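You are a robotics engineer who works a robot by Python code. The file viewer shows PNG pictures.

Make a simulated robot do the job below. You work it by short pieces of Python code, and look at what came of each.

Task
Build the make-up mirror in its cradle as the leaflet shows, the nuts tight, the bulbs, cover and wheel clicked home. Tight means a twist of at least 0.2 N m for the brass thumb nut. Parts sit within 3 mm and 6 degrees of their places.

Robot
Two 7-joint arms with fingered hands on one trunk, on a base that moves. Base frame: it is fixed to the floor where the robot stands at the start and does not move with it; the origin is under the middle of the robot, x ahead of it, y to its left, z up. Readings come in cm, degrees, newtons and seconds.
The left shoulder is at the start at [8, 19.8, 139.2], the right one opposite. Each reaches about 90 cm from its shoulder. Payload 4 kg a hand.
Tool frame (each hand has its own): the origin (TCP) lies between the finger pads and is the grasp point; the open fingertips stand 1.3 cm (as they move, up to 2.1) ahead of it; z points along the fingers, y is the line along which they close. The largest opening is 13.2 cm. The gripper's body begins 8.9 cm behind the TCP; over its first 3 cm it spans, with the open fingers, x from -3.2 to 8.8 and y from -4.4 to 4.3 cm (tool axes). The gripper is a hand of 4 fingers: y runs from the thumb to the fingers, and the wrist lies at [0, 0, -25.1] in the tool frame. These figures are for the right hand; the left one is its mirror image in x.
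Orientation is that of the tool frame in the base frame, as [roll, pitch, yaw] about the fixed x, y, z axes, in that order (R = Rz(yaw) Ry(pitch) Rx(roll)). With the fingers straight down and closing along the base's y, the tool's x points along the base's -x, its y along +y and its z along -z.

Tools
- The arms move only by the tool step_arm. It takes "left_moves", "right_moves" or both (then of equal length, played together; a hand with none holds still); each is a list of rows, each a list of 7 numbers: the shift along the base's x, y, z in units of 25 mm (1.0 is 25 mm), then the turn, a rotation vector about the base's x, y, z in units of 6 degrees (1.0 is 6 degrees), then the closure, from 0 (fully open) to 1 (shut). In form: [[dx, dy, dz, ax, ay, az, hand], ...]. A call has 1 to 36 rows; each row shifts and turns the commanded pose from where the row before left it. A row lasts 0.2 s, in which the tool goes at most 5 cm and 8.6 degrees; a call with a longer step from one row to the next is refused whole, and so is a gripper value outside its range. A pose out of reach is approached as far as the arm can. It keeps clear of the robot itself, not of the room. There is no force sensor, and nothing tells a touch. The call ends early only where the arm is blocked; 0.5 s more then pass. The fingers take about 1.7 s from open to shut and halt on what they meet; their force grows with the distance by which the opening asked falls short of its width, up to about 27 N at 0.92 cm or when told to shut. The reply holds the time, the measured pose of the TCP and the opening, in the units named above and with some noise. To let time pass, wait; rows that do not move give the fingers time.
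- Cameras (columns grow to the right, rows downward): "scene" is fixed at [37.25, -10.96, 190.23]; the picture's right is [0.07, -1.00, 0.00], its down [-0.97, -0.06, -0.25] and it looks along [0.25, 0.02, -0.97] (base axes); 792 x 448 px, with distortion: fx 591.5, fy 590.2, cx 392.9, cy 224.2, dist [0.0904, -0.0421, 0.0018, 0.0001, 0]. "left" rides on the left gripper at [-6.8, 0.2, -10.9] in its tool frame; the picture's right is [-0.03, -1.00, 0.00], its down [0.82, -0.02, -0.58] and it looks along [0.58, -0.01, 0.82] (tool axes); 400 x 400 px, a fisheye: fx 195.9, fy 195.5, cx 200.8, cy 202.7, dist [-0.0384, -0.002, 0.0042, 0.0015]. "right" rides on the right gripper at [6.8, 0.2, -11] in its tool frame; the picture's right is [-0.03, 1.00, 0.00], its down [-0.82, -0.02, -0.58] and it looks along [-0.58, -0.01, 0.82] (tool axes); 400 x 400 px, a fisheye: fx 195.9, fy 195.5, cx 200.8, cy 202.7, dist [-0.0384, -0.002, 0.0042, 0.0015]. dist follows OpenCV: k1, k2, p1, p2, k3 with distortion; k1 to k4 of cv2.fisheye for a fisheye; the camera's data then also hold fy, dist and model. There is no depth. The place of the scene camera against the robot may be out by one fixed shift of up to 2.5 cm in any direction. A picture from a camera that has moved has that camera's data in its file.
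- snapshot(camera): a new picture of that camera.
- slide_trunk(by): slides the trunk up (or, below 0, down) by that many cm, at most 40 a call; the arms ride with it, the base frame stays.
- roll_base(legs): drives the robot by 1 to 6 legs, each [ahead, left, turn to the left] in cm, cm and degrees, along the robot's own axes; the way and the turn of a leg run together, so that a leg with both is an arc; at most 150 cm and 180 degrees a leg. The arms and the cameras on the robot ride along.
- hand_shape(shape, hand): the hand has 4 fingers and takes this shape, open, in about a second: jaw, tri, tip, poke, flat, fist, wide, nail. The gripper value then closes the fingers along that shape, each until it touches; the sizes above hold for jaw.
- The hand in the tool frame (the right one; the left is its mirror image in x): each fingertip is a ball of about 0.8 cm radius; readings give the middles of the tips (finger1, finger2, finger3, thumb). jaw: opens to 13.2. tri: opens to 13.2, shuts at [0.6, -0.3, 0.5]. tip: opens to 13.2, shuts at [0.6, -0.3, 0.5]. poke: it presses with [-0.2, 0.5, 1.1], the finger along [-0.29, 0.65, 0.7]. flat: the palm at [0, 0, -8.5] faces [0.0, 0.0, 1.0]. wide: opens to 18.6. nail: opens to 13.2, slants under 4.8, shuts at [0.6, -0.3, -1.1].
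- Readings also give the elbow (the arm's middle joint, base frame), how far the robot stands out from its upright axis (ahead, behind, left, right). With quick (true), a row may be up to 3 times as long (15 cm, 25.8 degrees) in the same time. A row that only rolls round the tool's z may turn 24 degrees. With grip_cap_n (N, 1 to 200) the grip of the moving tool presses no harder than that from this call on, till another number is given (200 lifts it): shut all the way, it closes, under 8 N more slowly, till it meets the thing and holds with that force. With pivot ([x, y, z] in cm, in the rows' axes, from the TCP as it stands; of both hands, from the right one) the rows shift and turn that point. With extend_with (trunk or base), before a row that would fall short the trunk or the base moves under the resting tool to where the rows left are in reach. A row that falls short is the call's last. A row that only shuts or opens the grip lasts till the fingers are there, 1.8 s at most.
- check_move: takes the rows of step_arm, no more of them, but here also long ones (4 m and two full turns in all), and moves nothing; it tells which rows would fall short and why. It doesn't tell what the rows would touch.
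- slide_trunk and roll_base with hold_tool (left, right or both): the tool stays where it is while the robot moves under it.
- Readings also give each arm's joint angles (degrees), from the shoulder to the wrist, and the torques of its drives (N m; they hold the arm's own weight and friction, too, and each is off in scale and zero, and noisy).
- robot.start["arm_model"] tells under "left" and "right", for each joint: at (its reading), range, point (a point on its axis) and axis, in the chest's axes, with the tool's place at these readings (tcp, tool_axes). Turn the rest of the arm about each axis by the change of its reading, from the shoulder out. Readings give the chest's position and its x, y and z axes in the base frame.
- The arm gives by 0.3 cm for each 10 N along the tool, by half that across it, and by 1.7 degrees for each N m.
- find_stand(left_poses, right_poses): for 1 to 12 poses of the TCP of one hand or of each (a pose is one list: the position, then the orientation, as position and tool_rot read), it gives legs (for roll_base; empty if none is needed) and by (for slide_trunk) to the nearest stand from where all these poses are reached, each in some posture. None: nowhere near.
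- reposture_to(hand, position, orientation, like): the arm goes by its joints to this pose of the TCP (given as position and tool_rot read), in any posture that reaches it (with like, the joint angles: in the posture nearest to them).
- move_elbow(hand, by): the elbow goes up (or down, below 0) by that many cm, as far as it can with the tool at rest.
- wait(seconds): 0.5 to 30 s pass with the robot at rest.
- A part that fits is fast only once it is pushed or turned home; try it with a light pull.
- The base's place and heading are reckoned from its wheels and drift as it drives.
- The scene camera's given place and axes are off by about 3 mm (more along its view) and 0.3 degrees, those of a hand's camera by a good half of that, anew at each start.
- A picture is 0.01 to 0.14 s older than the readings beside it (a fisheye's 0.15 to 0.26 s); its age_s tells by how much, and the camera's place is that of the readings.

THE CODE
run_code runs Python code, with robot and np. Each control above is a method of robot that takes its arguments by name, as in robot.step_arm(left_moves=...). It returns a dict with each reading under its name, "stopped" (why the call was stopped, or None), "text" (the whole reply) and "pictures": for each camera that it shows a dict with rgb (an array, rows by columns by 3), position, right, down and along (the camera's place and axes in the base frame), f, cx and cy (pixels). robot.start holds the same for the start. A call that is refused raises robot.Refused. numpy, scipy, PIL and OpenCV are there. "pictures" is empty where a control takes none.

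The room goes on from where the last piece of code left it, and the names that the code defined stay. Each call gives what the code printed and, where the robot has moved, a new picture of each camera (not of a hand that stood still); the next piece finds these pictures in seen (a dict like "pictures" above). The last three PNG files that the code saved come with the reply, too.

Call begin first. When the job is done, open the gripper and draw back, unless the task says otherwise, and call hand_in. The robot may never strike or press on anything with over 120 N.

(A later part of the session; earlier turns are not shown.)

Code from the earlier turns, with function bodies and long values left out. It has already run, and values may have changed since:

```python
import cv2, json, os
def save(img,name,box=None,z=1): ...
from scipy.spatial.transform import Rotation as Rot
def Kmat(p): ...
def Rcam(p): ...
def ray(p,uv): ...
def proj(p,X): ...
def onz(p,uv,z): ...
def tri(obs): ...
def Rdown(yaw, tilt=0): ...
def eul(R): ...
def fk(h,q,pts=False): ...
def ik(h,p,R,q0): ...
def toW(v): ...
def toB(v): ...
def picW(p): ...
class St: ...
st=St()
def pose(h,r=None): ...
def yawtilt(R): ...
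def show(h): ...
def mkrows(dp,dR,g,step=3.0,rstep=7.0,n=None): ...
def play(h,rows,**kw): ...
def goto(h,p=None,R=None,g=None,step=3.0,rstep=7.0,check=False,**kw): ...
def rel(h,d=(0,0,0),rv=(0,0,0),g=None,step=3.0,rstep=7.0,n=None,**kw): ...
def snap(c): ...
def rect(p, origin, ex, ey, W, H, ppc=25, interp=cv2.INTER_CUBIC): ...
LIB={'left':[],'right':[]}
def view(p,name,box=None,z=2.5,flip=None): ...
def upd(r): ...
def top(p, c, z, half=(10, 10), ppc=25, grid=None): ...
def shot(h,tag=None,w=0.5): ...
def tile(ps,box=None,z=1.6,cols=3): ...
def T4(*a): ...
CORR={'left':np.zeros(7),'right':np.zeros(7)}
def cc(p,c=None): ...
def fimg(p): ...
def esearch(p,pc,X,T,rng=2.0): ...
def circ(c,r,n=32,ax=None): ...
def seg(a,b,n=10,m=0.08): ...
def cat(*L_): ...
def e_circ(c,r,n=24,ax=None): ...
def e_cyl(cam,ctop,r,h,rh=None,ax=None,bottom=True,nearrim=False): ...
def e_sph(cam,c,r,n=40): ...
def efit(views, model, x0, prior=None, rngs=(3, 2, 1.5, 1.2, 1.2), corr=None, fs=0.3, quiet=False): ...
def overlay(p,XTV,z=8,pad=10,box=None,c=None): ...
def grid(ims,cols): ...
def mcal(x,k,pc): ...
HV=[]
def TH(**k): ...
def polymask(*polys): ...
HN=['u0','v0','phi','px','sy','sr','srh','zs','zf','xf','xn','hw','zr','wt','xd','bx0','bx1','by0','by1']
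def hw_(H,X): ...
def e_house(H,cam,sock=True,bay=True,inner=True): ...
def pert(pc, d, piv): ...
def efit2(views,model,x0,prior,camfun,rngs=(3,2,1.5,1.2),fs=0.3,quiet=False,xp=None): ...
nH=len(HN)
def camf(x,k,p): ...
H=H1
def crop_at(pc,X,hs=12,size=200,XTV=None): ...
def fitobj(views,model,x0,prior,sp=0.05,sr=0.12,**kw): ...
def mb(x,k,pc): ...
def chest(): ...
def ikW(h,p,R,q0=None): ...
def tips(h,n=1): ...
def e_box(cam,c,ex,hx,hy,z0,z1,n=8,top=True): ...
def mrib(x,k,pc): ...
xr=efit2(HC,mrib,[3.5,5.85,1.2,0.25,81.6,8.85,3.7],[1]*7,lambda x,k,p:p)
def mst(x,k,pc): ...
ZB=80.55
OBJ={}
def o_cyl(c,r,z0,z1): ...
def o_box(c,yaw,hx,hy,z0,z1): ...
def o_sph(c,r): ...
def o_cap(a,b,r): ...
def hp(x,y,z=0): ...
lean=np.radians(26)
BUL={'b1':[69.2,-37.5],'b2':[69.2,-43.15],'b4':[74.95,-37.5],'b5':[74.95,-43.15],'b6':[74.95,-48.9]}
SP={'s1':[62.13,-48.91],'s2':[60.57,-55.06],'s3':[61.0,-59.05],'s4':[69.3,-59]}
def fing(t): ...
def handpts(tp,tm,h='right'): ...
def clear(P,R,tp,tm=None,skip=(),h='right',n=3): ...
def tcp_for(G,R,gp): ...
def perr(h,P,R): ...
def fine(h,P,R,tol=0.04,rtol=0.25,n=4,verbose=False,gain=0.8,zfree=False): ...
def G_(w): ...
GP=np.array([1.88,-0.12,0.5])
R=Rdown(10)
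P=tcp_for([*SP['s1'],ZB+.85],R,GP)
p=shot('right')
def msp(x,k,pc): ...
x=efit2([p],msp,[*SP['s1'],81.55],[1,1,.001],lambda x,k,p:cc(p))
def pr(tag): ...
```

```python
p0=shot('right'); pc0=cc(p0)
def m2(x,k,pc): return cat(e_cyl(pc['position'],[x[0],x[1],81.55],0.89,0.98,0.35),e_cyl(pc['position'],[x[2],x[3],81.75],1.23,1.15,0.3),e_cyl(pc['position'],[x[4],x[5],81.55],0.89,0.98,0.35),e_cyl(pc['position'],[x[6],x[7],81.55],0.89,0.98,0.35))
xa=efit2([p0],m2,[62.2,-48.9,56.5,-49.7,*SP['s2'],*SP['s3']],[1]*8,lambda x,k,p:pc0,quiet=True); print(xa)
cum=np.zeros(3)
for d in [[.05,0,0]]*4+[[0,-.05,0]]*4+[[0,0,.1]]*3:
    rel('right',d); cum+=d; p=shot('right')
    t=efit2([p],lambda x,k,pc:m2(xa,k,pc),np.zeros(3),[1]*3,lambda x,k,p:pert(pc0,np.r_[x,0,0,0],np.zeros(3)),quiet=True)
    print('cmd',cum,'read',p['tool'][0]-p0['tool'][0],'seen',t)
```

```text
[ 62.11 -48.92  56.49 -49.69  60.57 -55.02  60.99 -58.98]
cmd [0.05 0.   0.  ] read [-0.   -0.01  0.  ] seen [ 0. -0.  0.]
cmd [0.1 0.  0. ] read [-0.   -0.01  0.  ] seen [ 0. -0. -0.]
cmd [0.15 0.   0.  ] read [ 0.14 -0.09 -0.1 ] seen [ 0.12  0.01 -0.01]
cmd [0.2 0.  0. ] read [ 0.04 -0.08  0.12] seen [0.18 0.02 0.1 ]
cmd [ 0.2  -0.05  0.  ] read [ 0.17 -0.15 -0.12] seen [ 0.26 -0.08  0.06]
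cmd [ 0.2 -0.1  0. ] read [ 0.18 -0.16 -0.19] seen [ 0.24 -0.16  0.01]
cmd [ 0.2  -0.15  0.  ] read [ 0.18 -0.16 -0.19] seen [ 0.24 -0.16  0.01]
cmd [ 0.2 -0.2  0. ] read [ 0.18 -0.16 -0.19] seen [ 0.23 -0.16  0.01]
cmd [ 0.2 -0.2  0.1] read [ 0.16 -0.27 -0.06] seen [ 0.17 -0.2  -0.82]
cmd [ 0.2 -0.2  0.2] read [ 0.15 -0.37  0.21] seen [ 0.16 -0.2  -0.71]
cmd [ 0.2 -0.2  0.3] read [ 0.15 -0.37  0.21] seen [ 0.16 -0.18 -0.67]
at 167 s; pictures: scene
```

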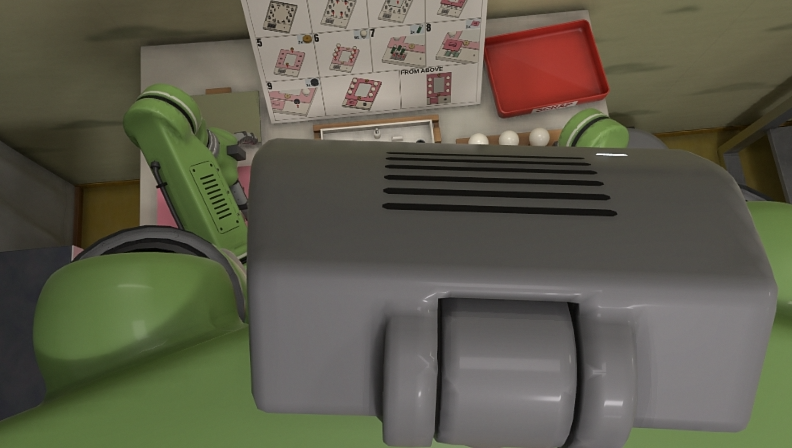

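```python
st.cmd={h:pose(h) for h in('left','right')}; st.res={'left':[],'right':[]}
MOUNT={}
for h in('left','right'):
    p=shot(h); P_,R_=p['tool']; MOUNT[h]=(R_.inv().apply(p['position']-P_),R_.inv().as_matrix()@Rcam(p))
def advance(h,rows):
    P_,R_=st.cmd[h]
    for r_ in rows:
        P_=P_+toW(np.array(r_[:3])*2.5); R_=Rot.from_rotvec(toW(np.radians(np.array(r_[3:6])*6)))*R_
    st.cmd[h]=(P_,R_)
def resid(h):
    p,r_=pose(h); P_,R_=st.cmd[h]; return np.r_[p-P_,np.degrees((r_*R_.inv()).as_rotvec())]
class Halt(Exception): pass
def play(h,rows,soft=False,**kw):
    for i in range(0,len(rows),36):
        r=upd(robot.step_arm(**{h+'_moves':rows[i:i+36]},**kw)); advance(h,rows[i:i+36]); st.grip[h]=rows[i:i+36][-1][6]
        e=resid(h)
        if r.get('stopped') or np.linalg.norm(e[:3])>1.5 or np.linalg.norm(e[3:])>5:
            print('OFF',h,e,r['text'].split('\n')[-1])
            for hh in('left','right'):
                if hh==h or r.get('stopped') and hh in r['stopped']: st.cmd[hh]=pose(hh); st.res[hh]=[]
            if not soft: raise Halt('move fell short')
            return r
    st.res[h].append(e); return r
def goto(h,p=None,R=None,g=None,step=3.0,rstep=7.5,check=False,**kw):
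    p0,R0=st.cmd[h]
    p=p0 if p is None else np.array(p,float); R=R0 if R is None else R
    g=st.grip[h] if g is None else g
    rows=mkrows(p-p0,R*R0.inv(),g,step,rstep)
    if check: return robot.check_move(**{h+'_moves':rows})['text']
    return play(h,rows,**kw)
def recentre(h,n=8):
    e=np.mean(st.res[h][-n:],0); P_,R_=st.cmd[h]
    st.cmd[h]=(P_+e[:3],Rot.from_rotvec(np.radians(e[3:]))*R_); st.res[h]=[r_-e for r_ in st.res[h]]; return e
def shot(h,tag=None,w=0.5,use='cmd'):
    upd(robot.wait(seconds=w))
    p=snap(h); p['read']=pose(h); p['tag']=tag; p['hand']=h; p['w']=st.r[h+'_grip_width']
    p['tool']=p['read']
    if use=='cmd' and h in MOUNT:
        P_,R_=p['tool']=st.cmd[h]; p['position']=P_+R_.apply(MOUNT[h][0]); p['right'],p['down'],p['along']=(R_.as_matrix()@MOUNT[h][1]).T
    LIB[h].append(p); return p
for d,a in(([0,0,1],[0,0,2]),([.5,0,0],[1,0,-2]),([0,-.5,0],[-1,1,0]),([-.5,0,0],[0,-1,2]),([0,.5,0],[0,0,-2]),([0,0,1],[0,0,2]),([0,0,-1],[0,0,-2]),([0,0,-1],[0,0,0])):
    rel('right',d,a); print(st.res['right'][-1])
print(recentre('right'))
```

```text
[-0.07  0.06  0.17 -0.   -0.    0.2 ]
[ 0.02  0.22  0.13 -0.08 -0.02  0.  ]
[-0.18  0.16  0.11  0.1   0.15  0.21]
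[ 0.04  0.18  0.02  0.02  0.02 -0.09]
[ 0.04  0.13  0.03 -0.1   0.1  -0.09]
[-0.01  0.22  0.04 -0.08 -0.   -0.09]
[-0.03  0.11  0.07 -0.04  0.31  0.11]
[-0.06  0.23  0.01  0.06  0.33  0.01]
[-0.03  0.16  0.07 -0.01  0.11  0.03]
at 173 s; pictures: scene
```

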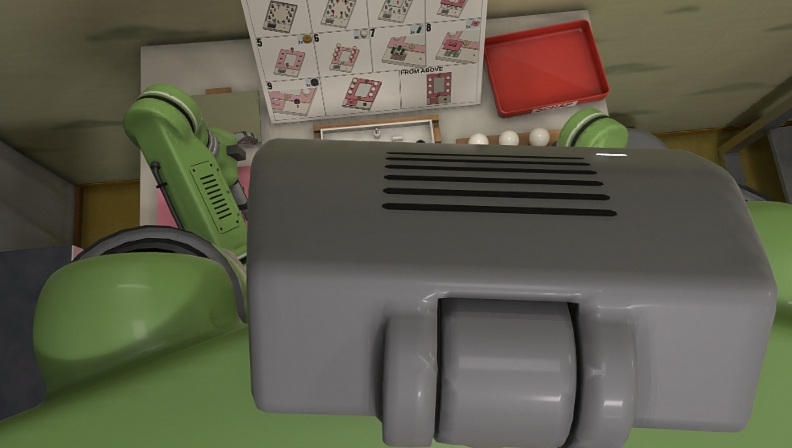

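```python
goto('right',P+[0,0,2],R); p=shot('right')
x=efit2([p],msp,[*SP['s1'],81.55],[1,1,.001],lambda x,k,p:cc(p)); print(x)
P=tcp_for([x[0],x[1],ZB+.82],R,GP)
goto('right',P+[0,0,.6],R,step=1); goto('right',P,R,step=.3); pa=shot('right'); print(resid('right'),tips('right',2))
rel('right',g=1,grip_cap_n=8); pb=shot('right'); print(resid('right'),st.r['right_grip_width'],tips('right',2))
rel('right',[0,0,2.4],step=.8); pc_=shot('right'); print(resid('right'),st.r['right_grip_width'],tips('right',2))
save(tile([pa,pb,pc_],box=(140,120,260,240),z=4),'a.png')
```

```text
fit n 48 med|r| 0.25
[ 62.18 -48.62  81.55]
[ 0.03 -0.07  0.39 -0.08 -0.12  0.2 ] [[ 1.81  2.25  0.51]
 [-1.75  2.3   0.48]
 [-1.81 -2.09  0.57]
 [ 1.83 -2.23  0.52]]
[ 0.08 -0.08  0.44 -0.28 -0.15  0.1 ] 0.75 [[ 1.79  1.63  0.45]
 [-1.77  0.69  0.43]
 [-1.79 -0.55  0.48]
 [ 1.79 -1.33  0.41]]
[ 0.1  -0.16 -0.07 -0.12  0.08  0.1 ] 0.94 [[ 1.72  1.53  0.61]
 [-1.82  0.58  0.37]
 [-1.8  -0.54  0.36]
 [ 1.8  -1.24  0.37]]
at 180 s; pictures: scene, right, a.png
```

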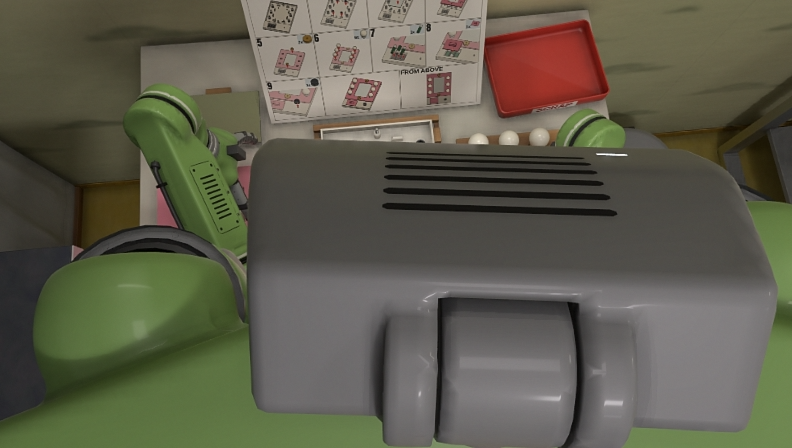

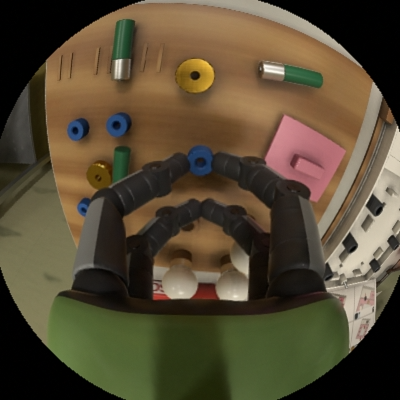

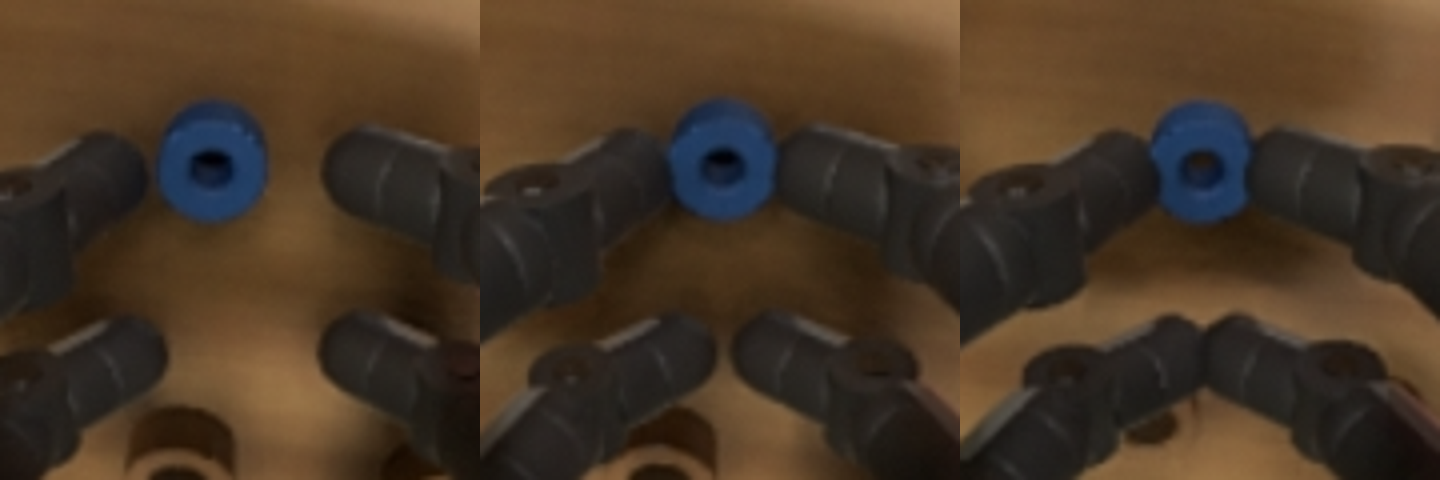

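```python
ims=[]
for q in (p,pa,pb):
    for use in('cmd','read'):
        q2=dict(q)
        if use=='read':
            P_,R_=q['read']; q2['position']=P_+R_.apply(MOUNT['right'][0]); q2['right'],q2['down'],q2['along']=(R_.as_matrix()@MOUNT['right'][1]).T
        x=efit2([q2],msp,[*SP['s1'],81.55],[1,1,.001],lambda x,k,p:cc(p),rngs=(5,3,2,1.5,1.2)); print(use,x,q['tool'][0],q['read'][0])
        ims.append(overlay(q2,msp(x,0,cc(q2)),z=4,box=(150,120,250,200)))
save(grid(ims,2),'a.png'); print(MOUNT['right'])
```

```text
fit n 48 med|r| 0.25
cmd [ 62.18 -48.62  81.55] [ 63.96 -48.47  83.9 ] [ 63.85 -48.4   83.65]
fit n 48 med|r| 0.18
read [ 61.98 -48.58  81.55] [ 63.96 -48.47  83.9 ] [ 63.85 -48.4   83.65]
fit n 48 med|r| 0.35
cmd [ 61.88 -48.64  81.55] [ 64.01 -48.18  81.87] [ 64.04 -48.25  82.26]
fit n 48 med|r| 0.19
read [ 62.09 -48.7   81.55] [ 64.01 -48.18  81.87] [ 64.04 -48.25  82.26]
fit n 13 med|r| 0.27
cmd [ 62.16 -49.21  81.55] [ 64.01 -48.18  81.87] [ 64.09 -48.26  82.31]
fit n 17 med|r| 0.42
read [ 61.91 -48.78  81.55] [ 64.01 -48.18  81.87] [ 64.09 -48.26  82.31]
(array([  6.88,   0.42, -10.94]), array([[-0.02, -0.82, -0.58],
       [ 1.  , -0.02, -0.01],
       [ 0.  , -0.58,  0.82]]))
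at 180 s; pictures: a.png
```

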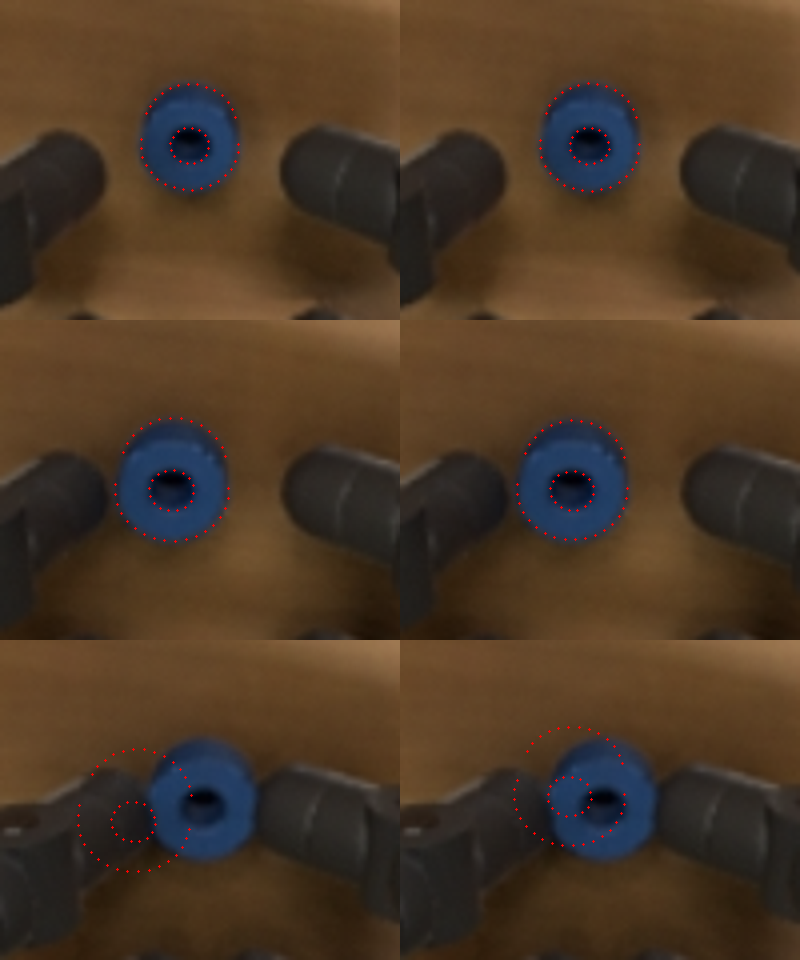

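```python
for h in('right','left'):
    A=[q for q in LIB[h] if 'read' not in q]
    m=np.array([q['tool'][1].inv().apply(q['position']-q['tool'][0]) for q in A])
    Rs=Rot.from_matrix([q['tool'][1].inv().as_matrix()@Rcam(q) for q in A]); Rm=Rs.mean()
    print(h,len(A),m.mean(0),m.std(0),np.degrees((Rs*Rm.inv()).as_rotvec()).std(0),Rm.as_matrix().round(4).tolist())
    if h=='right': MOUNT[h]=(m.mean(0),Rm.as_matrix())
A=[q for q in LIB['right'] if 'read' not in q]
i0=[i for i,q in enumerate(A) if q is p0][0]
for q in A[i0:i0+12]: print(q['position']-p0['position'],q['tool'][0]-p0['tool'][0],q['along'].round(4).tolist())
```

```text
right 38 [  6.89   0.21 -10.95] [0.07 0.09 0.1 ] [0.03 0.05 0.07] [[-0.0241, -0.816, -0.5775], [0.9997, -0.0195, -0.0143], [0.0004, -0.5777, 0.8162]]
left 8 [ -6.79  -0.01 -10.87] [0.07 0.06 0.09] [0.03 0.05 0.04] [[-0.0248, 0.8162, 0.5772], [-0.9997, -0.0208, -0.0136], [0.0009, -0.5773, 0.8165]]
[0. 0. 0.] [0. 0. 0.] [0.5745, 0.0873, -0.8138]
[0. 0. 0.] [-0.   -0.01  0.  ] [0.5745, 0.0873, -0.8138]
[ 0.01 -0.    0.  ] [-0.   -0.01  0.  ] [0.5745, 0.0873, -0.8138]
[0.23 0.   0.12] [ 0.14 -0.09 -0.1 ] [0.5741, 0.0868, -0.8142]
[0.29 0.1  0.2 ] [ 0.04 -0.08  0.12] [0.5744, 0.0869, -0.814]
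[ 0.27 -0.    0.25] [ 0.17 -0.15 -0.12] [0.5741, 0.0857, -0.8143]
[ 0.26 -0.05  0.1 ] [ 0.18 -0.16 -0.19] [0.5744, 0.0872, -0.8139]
[ 0.26 -0.05  0.1 ] [ 0.18 -0.16 -0.19] [0.5743, 0.0872, -0.8139]
[ 0.26 -0.05  0.1 ] [ 0.18 -0.16 -0.19] [0.5743, 0.0872, -0.8139]
[ 0.31 -0.24  0.39] [ 0.16 -0.27 -0.06] [0.5746, 0.0868, -0.8137]
[ 0.17 -0.1   0.37] [ 0.15 -0.37  0.21] [0.5733, 0.0864, -0.8148]
[ 0.17 -0.1   0.37] [ 0.15 -0.37  0.21] [0.5733, 0.0864, -0.8148]
at 180 s; pictures: none, as the robot has not moved
```

```python
def occ_hand(p,T,extra=(),m=1.2):
    pc=cc(p); P_,R_=p['tool']; T=np.array(T)
    tp=np.abs(T[T[:,0]>0,1]).mean(); tm=np.abs(T[T[:,0]<0,1]).mean()
    A=handpts(tp,tm,p['hand'])[:-4]; A=np.vstack([A]+[np.array(e)[None] for e in extra])
    X=P_+R_.apply(A[:,:3]); uv=proj(pc,X); d=np.linalg.norm(X-pc['position'],axis=1); M=np.zeros((400,400),np.uint8)
    for (a,b),r_,dd in zip(uv,A[:,3],d): cv2.circle(M,(int(a),int(b)),int(196*np.arcsin(min(.9,r_*m/dd)))+2,1,-1)
    M[290:]=1
    return M>0
def shot(h,tag=None,w=0.5,use='cmd',extra=()):
    upd(robot.wait(seconds=w))
    p=snap(h); p['read']=pose(h); p['tag']=tag; p['hand']=h; p['w']=st.r[h+'_grip_width']; p['tips']=np.array(st.r[h+'_fingertips'])
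    p['given']=(p['position'].copy(),Rcam(p))
    Rg=Rot.from_matrix(p['given'][1]@MOUNT[h][1].T); Pg=p['given'][0]-Rg.apply(MOUNT[h][0])
    p['meas']=((Pg+p['read'][0])/2,Rg)
    P_,R_=p['tool']=st.cmd[h] if use=='cmd' else p['meas']
    p['position']=P_+R_.apply(MOUNT[h][0]); p['right'],p['down'],p['along']=(R_.as_matrix()@MOUNT[h][1]).T
    p['dev']=np.r_[p['meas'][0]-st.cmd[h][0],np.degrees((Rg*st.cmd[h][1].inv()).as_rotvec())]
    p['occ']=occ_hand(p,p['tips'],extra)
    LIB[h].append(p); return p
HELD=[(1.85,0,1.0,1.1)]
goto('right',[64,-48,92.5]); goto('right',[68,-22,92.5],Rdown(0))
TV=[]
for pp,R_ in(([70,-18,90],Rdown(0,30)),([68,-18,91],Rdown(0,35)),([70,-18,90],Rdown(0,0)),([70,-16,89],Rdown(60,25)),([70,-18,91],Rdown(90,0)),([70,-16,89],Rdown(90,30)),([70,-18,91],Rdown(90,0))):
    goto('right',pp,R_); TV.append(shot('right',extra=HELD)); print(TV[-1]['dev'],st.r['right_joint angles'])
save(tile(TV[:6],z=1.3),'a.png')
```

```text
[-0.1   0.06 -0.07  0.07 -0.11 -0.12] [-49.9, -15.4, 13.6, 109.2, 124.3, 105.1, 103.6]
[-0.14  0.01  0.13  0.11 -0.16 -0.17] [-56.2, -19.5, 13.3, 113.1, 119.0, 103.6, 110.1]
[ 0.11 -0.09 -0.08 -0.29 -0.19  0.14] [-35.3, -3.1, 23.7, 89.9, 123.5, 143.0, 68.3]
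[ 0.16 -0.01 -0.01  0.3  -0.31 -0.24] [-29.5, -15.3, 16.8, 105.5, 160.7, 102.3, 28.7]
[-0.04 -0.   -0.02  0.11  0.28 -0.17] [-35.0, -7.2, 32.7, 85.0, 123.9, 143.1, -21.7]
NOTE: right hand out of reach, approached as far as the arm can: row 5 (row 5: joint 5 at its end (1 is at the shoulder); short by 0.4 cm and 4.0 degrees)
[ 0.05 -0.19  0.33 -3.88  0.09  0.02] [-22.0, -9.8, 20.1, 97.1, 164.1, 118.9, -13.7]
[ 0.11 -0.15  0.3  -4.08 -0.14 -0.21] [-37.0, -6.5, 35.0, 82.3, 115.3, 149.0, -25.8]
at 197 s; pictures: scene, right, a.png
```

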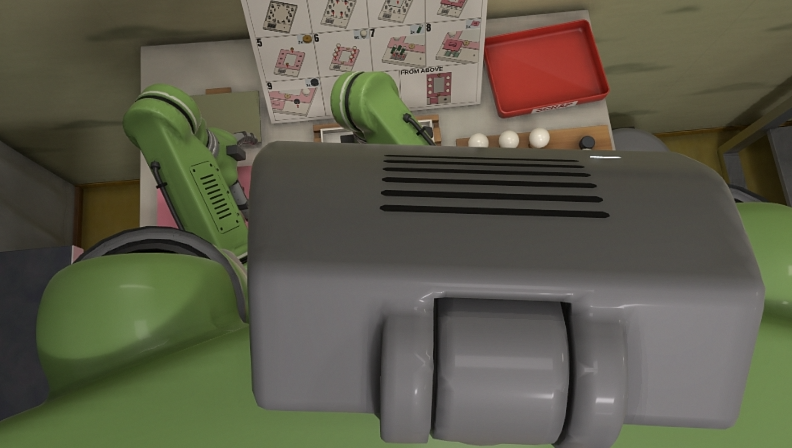

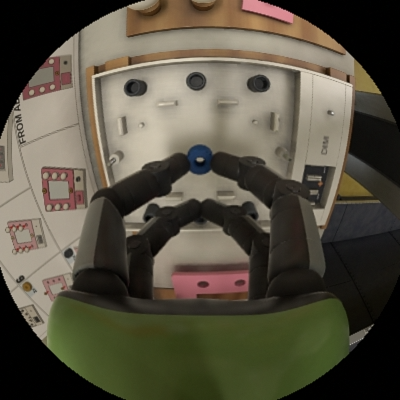

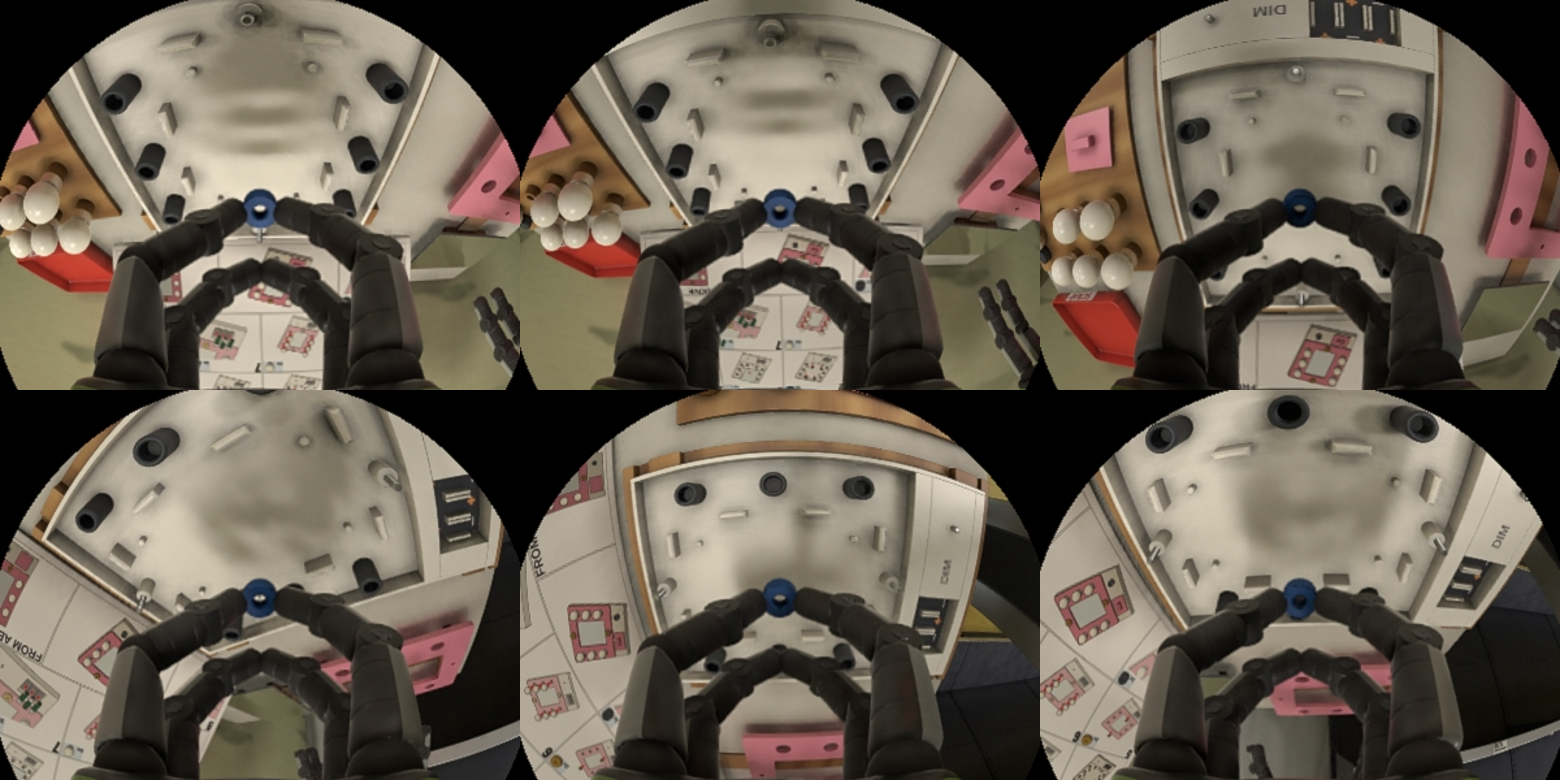

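```python
def play(h,rows,soft=False,**kw):
    for i in range(0,len(rows),36):
        r=upd(robot.step_arm(**{h+'_moves':rows[i:i+36]},**kw)); advance(h,rows[i:i+36]); st.grip[h]=rows[i:i+36][-1][6]
        e=resid(h)
        if r.get('stopped') or 'out of reach' in r['text'] or np.linalg.norm(e[:3])>2.5 or np.linalg.norm(e[3:])>6:
            print('OFF',h,e)
            for hh in('left','right'):
                if hh==h or r.get('stopped'): st.cmd[hh]=pose(hh); st.res[hh]=[]
            if not soft: raise Halt('move fell short')
            return r
    st.res[h].append(e); return r
def usepose(p,PR):
    q=dict(p); h=p['hand']; P_,R_=q['tool']=PR
    q['position']=P_+R_.apply(MOUNT[h][0]); q['right'],q['down'],q['along']=(R_.as_matrix()@MOUNT[h][1]).T; return q
def measpose(p):
    if 'meas' in p: return p['meas']
    h=p['hand']; Rg=Rot.from_matrix(Rcam(p)@MOUNT[h][1].T); return ((p['position']-Rg.apply(MOUNT[h][0])+p['tool'][0])/2,Rg)
st.cmd['right']=TV[-1]['meas']; st.res['right']=[]
AV=[usepose(p,measpose(p)) for p in HV+TV]
def camf(x,k,p): return pert(cc(p,x[:7]),x[7+nH+6*k:13+nH+6*k],p['tool'][0])
x0=np.r_[CORR['right'],[H[k] for k in HN],np.zeros(6*len(AV))]; xp=x0.copy(); xp[:7]=0
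pri=[.2,.2,.2,.2,.2,.2,.01]+[2]*nH+[.05,.05,.05,.13,.13,.13]*len(AV)
x=efit2(AV,lambda x,k,pc:e_house(dict(zip(HN,x[7:7+nH])),pc['position']),x0,pri,camf,rngs=(3,2,1.5,1.2),xp=xp)
print(x[:7],st.sd[:7],'tool frame',MOUNT['right'][1]@x[:3]); print({k:round(float(v),2) for k,v in zip(HN,x[7:7+nH])}); print(x[7+nH:].reshape(-1,6)); XH2=x.copy()
```

```text
fit n 3997 med|r| 0.17
[ 0.13 -0.04 -0.26 -0.1  -0.05  0.07  0.  ] [0.02 0.04 0.06 0.04 0.08 0.08 0.01] tool frame [ 0.18  0.13 -0.19]
{'u0': 70.27, 'v0': -18.08, 'phi': -0.21, 'px': 6.6, 'sy': 8.21, 'sr': 0.99, 'srh': 0.7, 'zs': 82.73, 'zf': 80.42, 'xf': 11.99, 'xn': -20.0, 'hw': 10.99, 'zr': 82.01, 'wt': 0.4, 'xd': -11.98, 'bx0': -18.7, 'bx1': -13.31, 'by0': 0.98, 'by1': 7.78}
[[ 0.1   0.01 -0.06  0.05  0.06  0.05]
 [ 0.   -0.03 -0.08  0.03 -0.09 -0.05]
 [ 0.02  0.04 -0.06  0.12  0.09 -0.09]
 [-0.03 -0.03 -0.03 -0.02  0.05  0.01]
 [ 0.01 -0.05 -0.02  0.05  0.02  0.08]
 [-0.03  0.03  0.07  0.11  0.01  0.  ]
 [-0.04  0.04 -0.01  0.09 -0.04 -0.01]
 [-0.    0.    0.06  0.09 -0.09 -0.06]
 [ 0.    0.   -0.03 -0.01  0.04  0.04]
 [-0.12  0.05  0.08  0.09  0.14 -0.01]
 [-0.    0.   -0.01  0.03 -0.02 -0.03]
 [ 0.07  0.02 -0.01  0.01 -0.13  0.03]
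 [ 0.03 -0.04 -0.    0.06 -0.11 -0.04]
 [-0.03 -0.05  0.09 -0.03  0.01  0.01]]
at 197 s; pictures: none, as the robot has not moved
```

```python
CORR['right']=XH2[:7].copy(); H=dict(zip(HN,XH2[7:7+nH])); ZB=80.75; ZF=H['zf']; ZR=H['zr']
def shiftobj(f,dz): return lambda X: f(X-np.array([0,0,dz]))
OBJ={k:shiftobj(f,.19) for k,f in OBJ.items()}; OBJ.pop('s1')
def toolcam(p):
    q=usepose(p,(np.zeros(3),Rot.identity())); q.pop('corrected',None); q=cc(q); q['occ']=None; return q
def axis_of(a,b): 
    v=np.array([np.tan(np.radians(a)),np.tan(np.radians(b)),-1.]); return v/np.linalg.norm(v)
def m_heldring(r,h,rh,side=0.55):
    def m(x,k,pc):
        A=axis_of(x[3],x[4]); c=np.array(x[:3]); cam=pc['position']
        X,T,N=circ(c,r,48,A); v=cam-X; v/=np.linalg.norm(v,axis=1)[:,None]; f=(N*v).sum(1); ok=np.abs(N[:,1])<side+0.25
        o=[(X,T,((f<0.02)|(f>0.25))&ok),(X-A*h,T,(f>0.02)&(np.abs(N[:,1])<0.9))]
        o.append(e_circ(c,rh,20,A))
        X2,T2,N2=circ(c-A*h,rh,20,A); d=cam-X2; t=h/(d@A); hit=X2+d*t[:,None]
        o.append((X2,T2,np.linalg.norm(hit-c,axis=1)<rh*0.75))
        return cat(*o)
    return m
MSP=m_heldring(0.89,1.0,0.35)
def fit_held(ps,m,x0,prior,name='a.png',box=(175,135,225,185),rngs=(3,2,1.5,1.2)):
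    vs=[toolcam(p) for p in ps]
    x=efit2(vs,m,x0,prior,lambda x,k,p:p,rngs=rngs); print('held',x,'sd',st.sd)
    if name: save(grid([overlay(v,m(x,0,v),z=400,box=box) for v in vs[:3]],min(3,len(vs))),name)
    return x
xh=fit_held([TV[0],TV[1],TV[4],TV[3]],MSP,[1.85,0.05,0.65,0,0],[.5,.5,.3,10,10])
```

```text
fit n 252 med|r| 0.27
held [ 1.93  0.13  0.56 -2.78  0.71] sd [0.01 0.   0.02 0.29 0.44]
at 197 s; pictures: a.png
```

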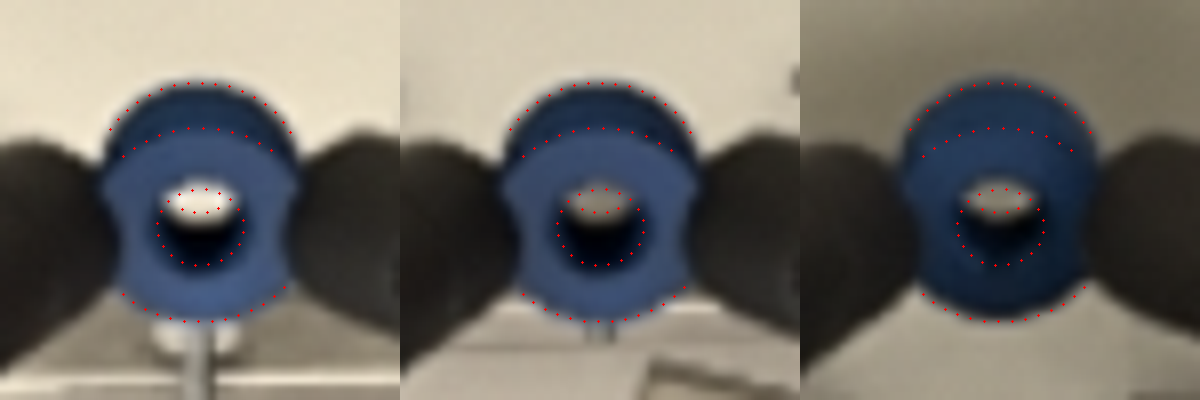

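```python
mfree=lambda x,k,pc: m_heldring(x[5],x[6],x[7])(x,k,pc)
xh=fit_held([TV[0],TV[1],TV[4],TV[3],TV[2]],mfree,[1.9,0.13,0.55,0,0,.9,1.0,.41],[.5,.5,.05,10,10,.02,.02,.1])
```

```text
fit n 310 med|r| 0.21
held [ 1.91  0.13  0.56 -4.9   0.3   0.89  0.99  0.4 ] sd [0.02 0.   0.05 0.44 0.39 0.   0.02 0.  ]
at 197 s; pictures: a.png
```

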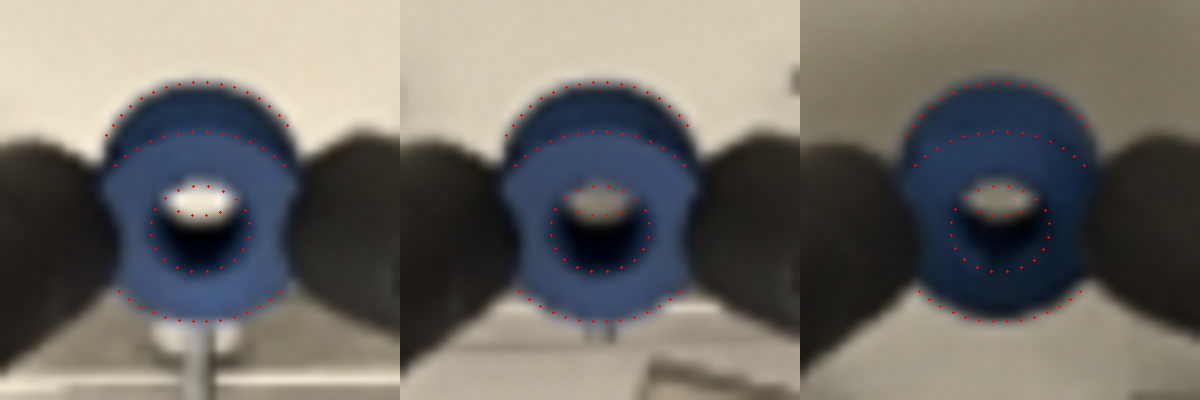

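```python
XR=xr.copy(); XR[4]+=.19
st.hm=lambda cam,pc: cat(e_house(H,cam),mrib(XR,0,pc))
def house_fix(p,model=None,sp=0.15,sr=0.3,rngs=(3,2,1.5,1.2),piv=None):
    model=model or st.hm
    piv=p['tool'][0] if piv is None else piv
    cf=lambda x,k,q: pert(cc(q),x,piv)
    d=efit2([p],lambda x,k,pc:model(pc['position'],pc),np.zeros(6),[sp]*3+[sr]*3,cf,rngs=rngs,quiet=True)
    Rd=Rot.from_rotvec(np.radians(d[3:])); P_,R_=p['tool']
    p['true']=(piv+Rd.apply(P_-piv)+d[:3],Rd*R_); p['cam']=cf(d,0,p)
    print('fix',d,'sd',st.sd[:3],'med %.2f n %d'%(st.med,st.n),'dev',p['dev'])
    return d
def wpt(PR,pt): return PR[0]+PR[1].apply(pt)
def pins_e(): return cat(*[e_circ(hp(6.6*i,3.6*j,ZF),.3,12) for i in(-1,1) for j in(-1,1)])
B=np.array([1.98,.125,1.55]); tgt=hp(-6.6,-3.6,ZF); R=Rdown(28)
goto('right',tcp_for(tgt+[0,0,7],R,B),R)
goto('right',tcp_for(tgt+[0,0,2.2],R,B),R,step=1.5); p=shot('right',extra=HELD); d=house_fix(p)
print(wpt(p['true'],B)-tgt)
save(overlay(p['cam'],cat(st.hm(p['cam']['position'],p['cam']),pins_e()),z=4,box=(50,0,350,300)),'a.png')
```

```text
fix [-0.21 -0.03 -0.09  0.12  0.42  0.39] sd [0.   0.   0.01] med 0.18 n 348 dev [-0.21 -0.1  -0.03  0.08  0.35  0.33]
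[-0.22 -0.04  2.13]
at 201 s; pictures: scene, right, a.png
```

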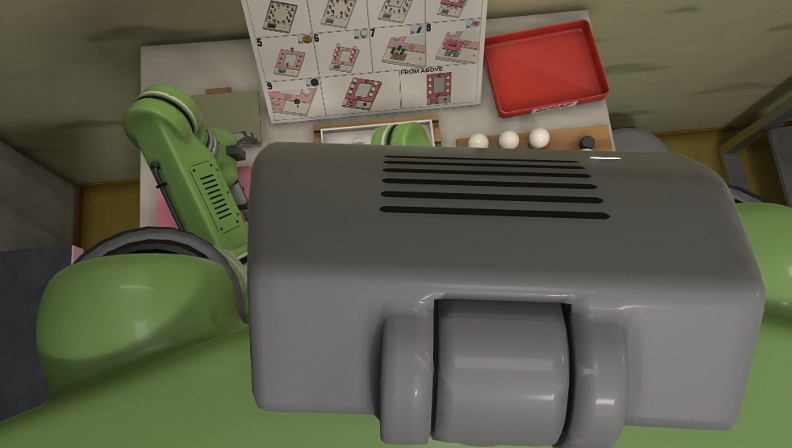

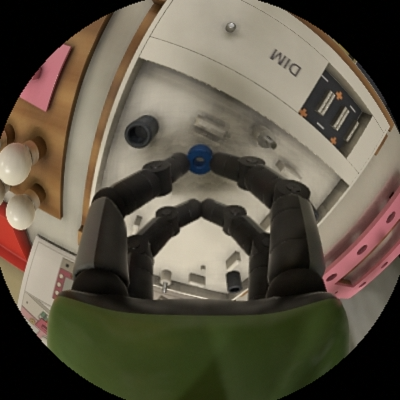

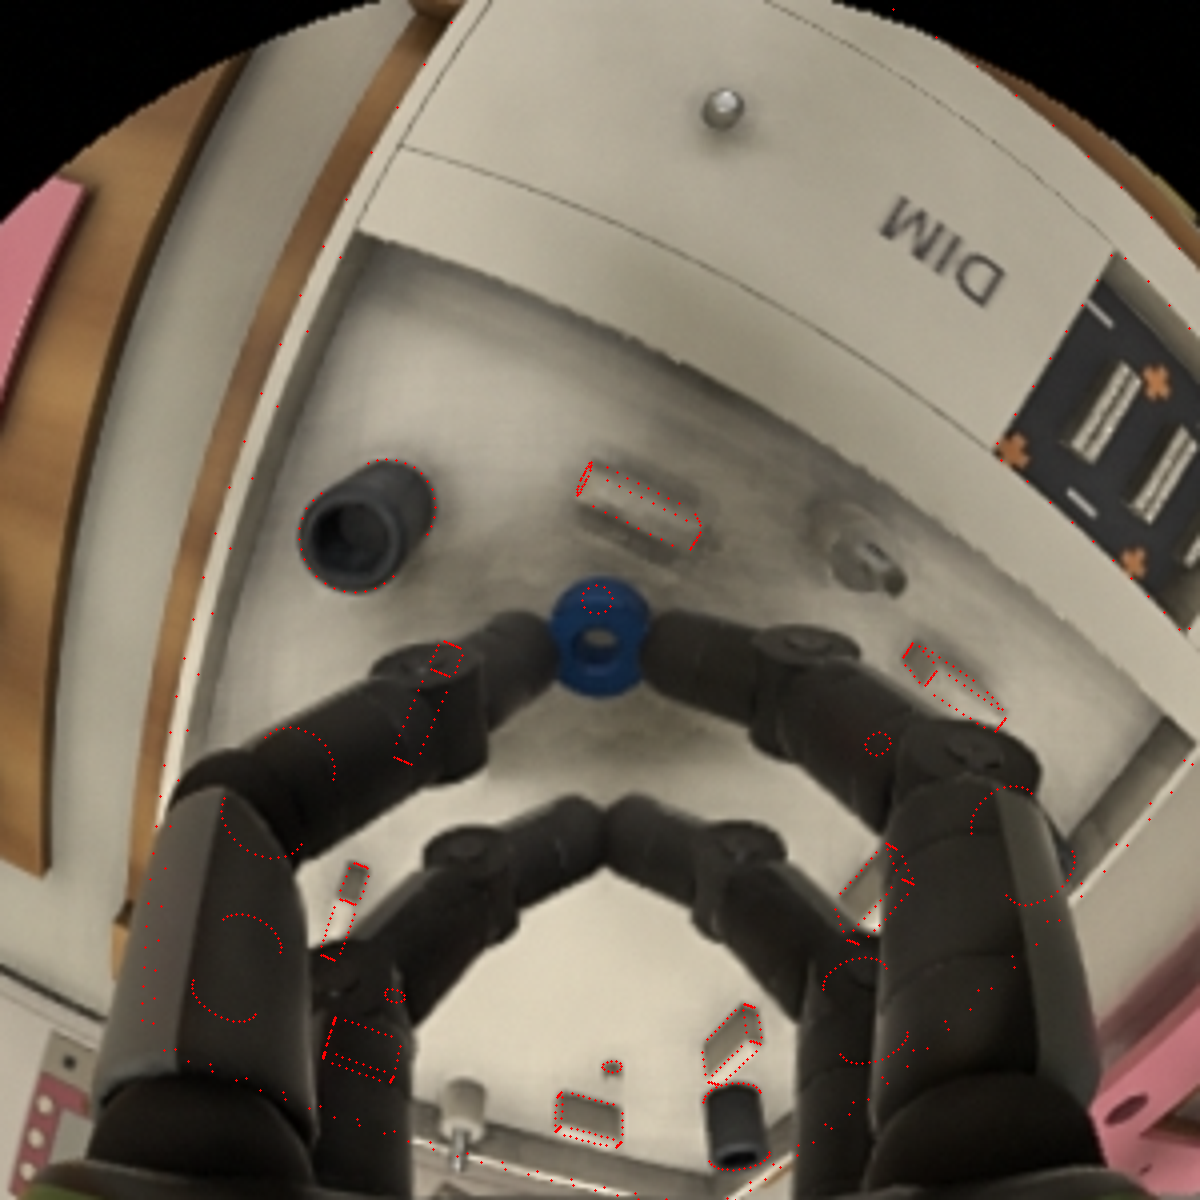

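```python
AC=[camf(XH2,k,AV[k]) for k in range(len(AV))]
def mpin(x,k,pc):
    o=[]
    for i in(-1,1):
        for j in(-1,1):
            X,T,N=circ(hp(x[0]*i,x[1]*j,ZF),x[2],20); v=pc['position']-X; v/=np.linalg.norm(v,axis=1)[:,None]; o.append((X,T,(N*v).sum(1)>0.05))
    return cat(*o)
print(efit2(AC,mpin,[6.6,3.6,.28],[.3,.3,.1],lambda x,k,p:p,rngs=(1.5,1.2,1)))
st.cmd['right']=p['true']; st.res['right']=[]
def servo(h,tgt,B,R,dz,extra=(),model=None,n=2,tol=0.035):
    for i in range(n+1):
        goto(h,tcp_for(tgt+[0,0,dz],R,B),R,step=.6); p=shot(h,extra=extra); house_fix(p,model)
        e=wpt(p['true'],B)-tgt-[0,0,dz]; print(' err',e)
        if np.linalg.norm(e[:2])<tol: break
        P_,R_=st.cmd[h]; st.cmd[h]=(P_+e*[1,1,.7],R_)
    return p
p=servo('right',tgt,B,R,1.0,HELD)
ims=[p]
for dz in(0.6,0.35):
    goto('right',tcp_for(tgt+[0,0,dz],R,B),R,step=.15); p=shot('right',extra=HELD); house_fix(p); print(dz,wpt(p['true'],B)-tgt,st.r['right_fingertips']); ims.append(p)
save(tile(ims,box=(160,120,240,200),z=6),'a.png')
```

```text
fit n 446 med|r| 0.19
[6.6  3.6  0.31]
fix [ 0.09 -0.    0.01 -0.01 -0.38 -0.14] sd [0.   0.   0.01] med 0.19 n 308 dev [ 0.07  0.06 -0.06 -0.01 -0.33 -0.11]
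 err [ 0.1  0.  -0. ]
fix [ 0.08  0.06 -0.03 -0.08 -0.36 -0.12] sd [0.   0.   0.01] med 0.20 n 308 dev [ 0.04  0.03 -0.02  0.   -0.35 -0.09]
 err [ 0.09  0.06 -0.04]
fix [ 0.01 -0.06  0.02  0.02 -0.37 -0.1 ] sd [0.   0.   0.01] med 0.20 n 302 dev [ 0.01 -0.05  0.07 -0.05 -0.3  -0.09]
 err [ 0.02 -0.06  0.01]
fix [ 0.08 -0.1  -0.03 -0.02 -0.36 -0.07] sd [0.   0.   0.01] med 0.22 n 268 dev [ 0.01 -0.18  0.03  0.02 -0.34 -0.14]
0.6 [ 0.09 -0.1   0.56] [[1.81, 1.54, 0.43], [-1.82, 0.58, 0.37], [-1.8, -0.54, 0.36], [1.85, -1.12, 0.42]]
fix [ 0.07 -0.12  0.08  0.04 -0.31 -0.08] sd [0.   0.   0.01] med 0.23 n 276 dev [-0.03 -0.17  0.06 -0.05 -0.29 -0.14]
0.35 [ 0.07 -0.12  0.42] [[1.81, 1.54, 0.43], [-1.82, 0.58, 0.37], [-1.8, -0.54, 0.36], [1.85, -1.12, 0.42]]
at 207 s; pictures: scene, right, a.png
```

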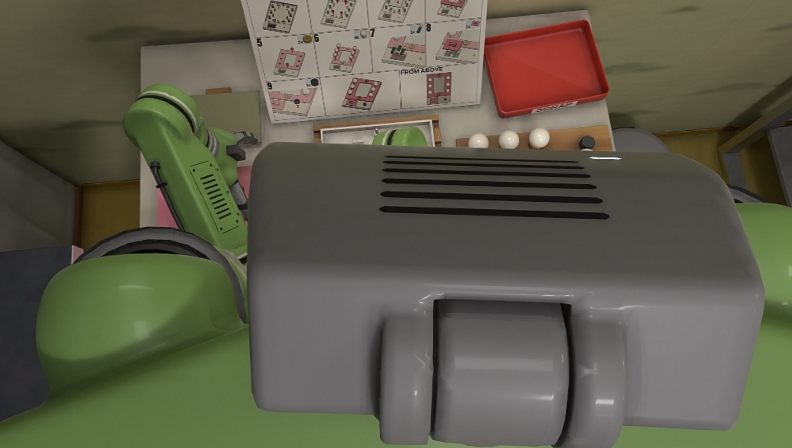

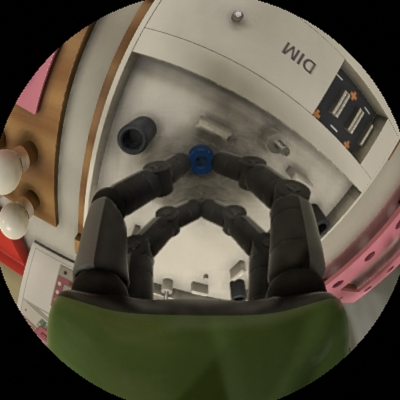

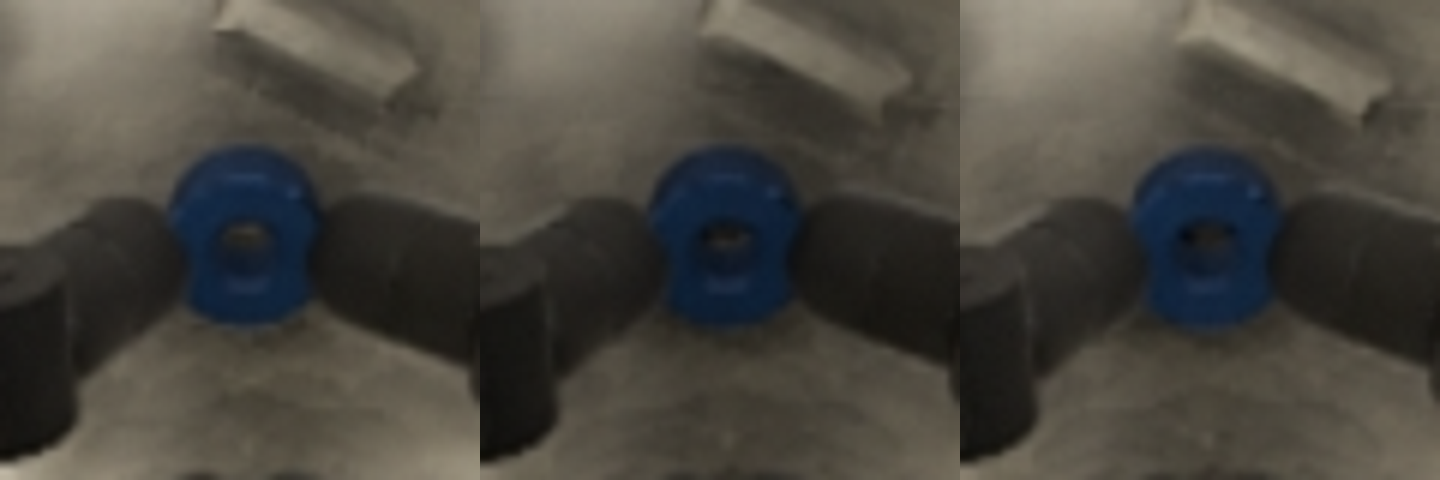

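```python
rel('right',[-.04,.06,-.2],step=.1); p=shot('right',extra=HELD); house_fix(p); print(wpt(p['true'],B)-tgt,st.r['right_fingertips']); ims=[p]
rel('right',g=G_(2.4)); p=shot('right'); ims.append(p); print(st.r['right_fingertips'])
rel('right',[0,0,1.2],step=.4); rel('right',[1.5,0.8,2],step=1); p=shot('right'); house_fix(p); ims.append(p)
def msp2(x,k,pc): return e_cyl(pc['position'],x[:3],0.89,0.98,0.36)
x=efit2([p['cam']],msp2,tgt+[0,0,1],[1,1,.001],lambda x,k,p:p); print(x-tgt)
save(tile(ims,box=(160,100,240,200),z=6),'a.png')
```

```text
fix [ 0.03 -0.07  0.07 -0.01 -0.4  -0.05] sd [0.   0.   0.01] med 0.21 n 269 dev [-0.08 -0.08  0.06 -0.1  -0.39 -0.24]
[ 0.   -0.01  0.2 ] [[1.81, 1.54, 0.43], [-1.82, 0.58, 0.37], [-1.8, -0.54, 0.36], [1.85, -1.12, 0.42]]
[[1.79, 1.93, 0.52], [-1.72, 1.86, 0.5], [-1.81, -1.94, 0.53], [1.81, -1.98, 0.5]]
fix [ 0.08 -0.1   0.05  0.07 -0.35 -0.06] sd [0.   0.01 0.01] med 0.22 n 492 dev [-0.01 -0.13  0.01 -0.13 -0.37 -0.19]
fit n 48 med|r| 0.18
[-0.02  0.02  1.  ]
at 212 s; pictures: scene, right, a.png
```

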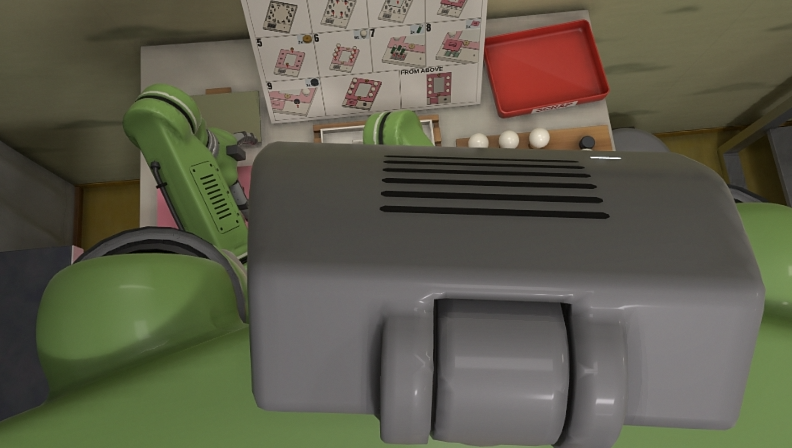

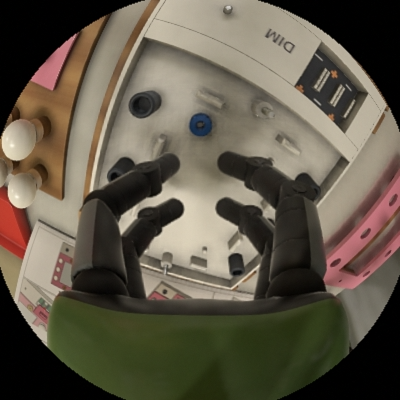

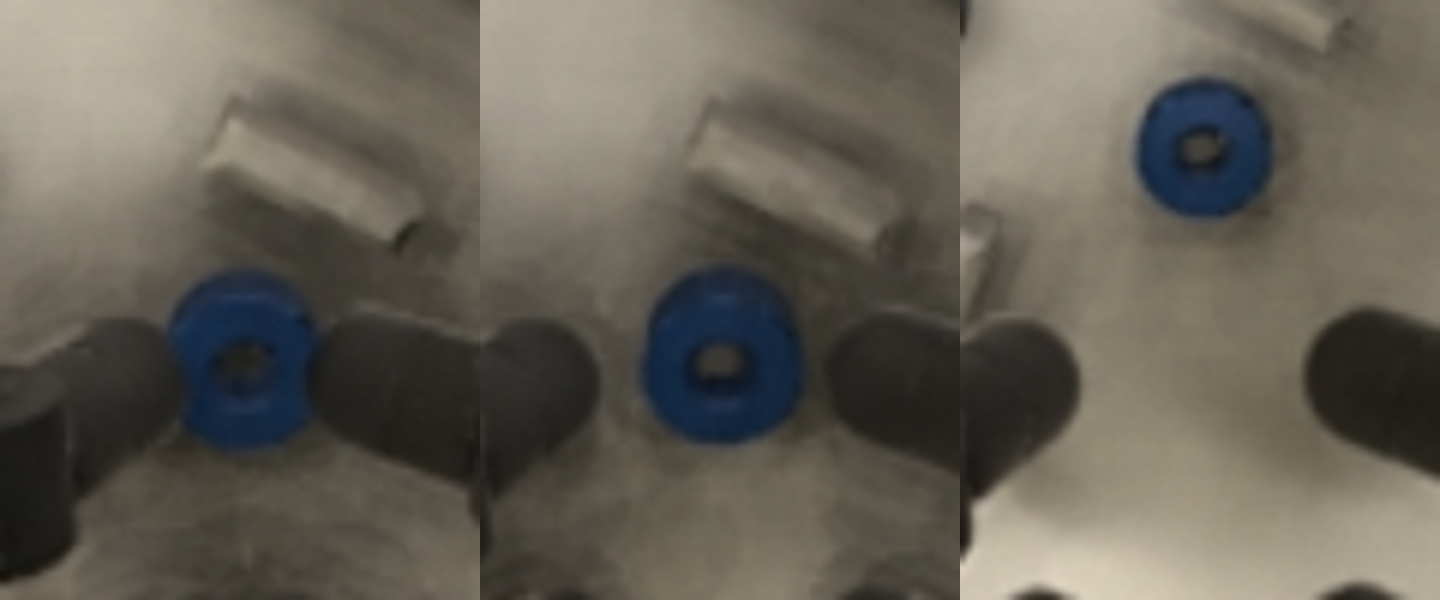

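```python
OBJ['sp-1-1']=o_cyl(tgt,.9,80,ZF+1)
st.cmd['right']=p['true']; st.res['right']=[]
goto('right',[st.cmd['right'][0][0],st.cmd['right'][0][1],92.5]); 
goto('right',[68,-45,92.5],Rdown(0),g=0.35)
BV=[]
for pp,yw in(([72,-57,91.5],0),([68,-58,91],-60),([65,-58,91],-120),([70,-54,91.5],60)):
    goto('right',pp,Rdown(yw)); BV.append(shot('right')); print(BV[-1]['dev'],st.r['right_joint angles'])
save(tile(BV,box=(80,30,320,210),z=3.3,cols=2),'a.png')
save(grid([top(cc(q),(68,-56),81.7,(9,9),35,1) for q in BV],2),'b.png')
```

```text
[-0.18 -0.07 -0.09  0.13  0.08 -0.13] [26.9, -7.5, 31.2, 87.9, 122.1, 145.3, 4.6]
[-0.18  0.05 -0.04  0.02 -0.14 -0.11] [31.3, -8.9, 22.9, 99.4, 118.8, 149.4, 56.9]
[-0.26  0.01  0.07 -0.12 -0.03 -0.15] [34.2, -8.7, 14.7, 109.2, 114.6, 154.3, 110.0]
[-0.12  0.03  0.01  0.38  0.2  -0.2 ] [24.0, -19.6, 43.8, 85.8, 124.4, 142.5, -50.2]
at 230 s; pictures: scene, right, a.png, b.png
```

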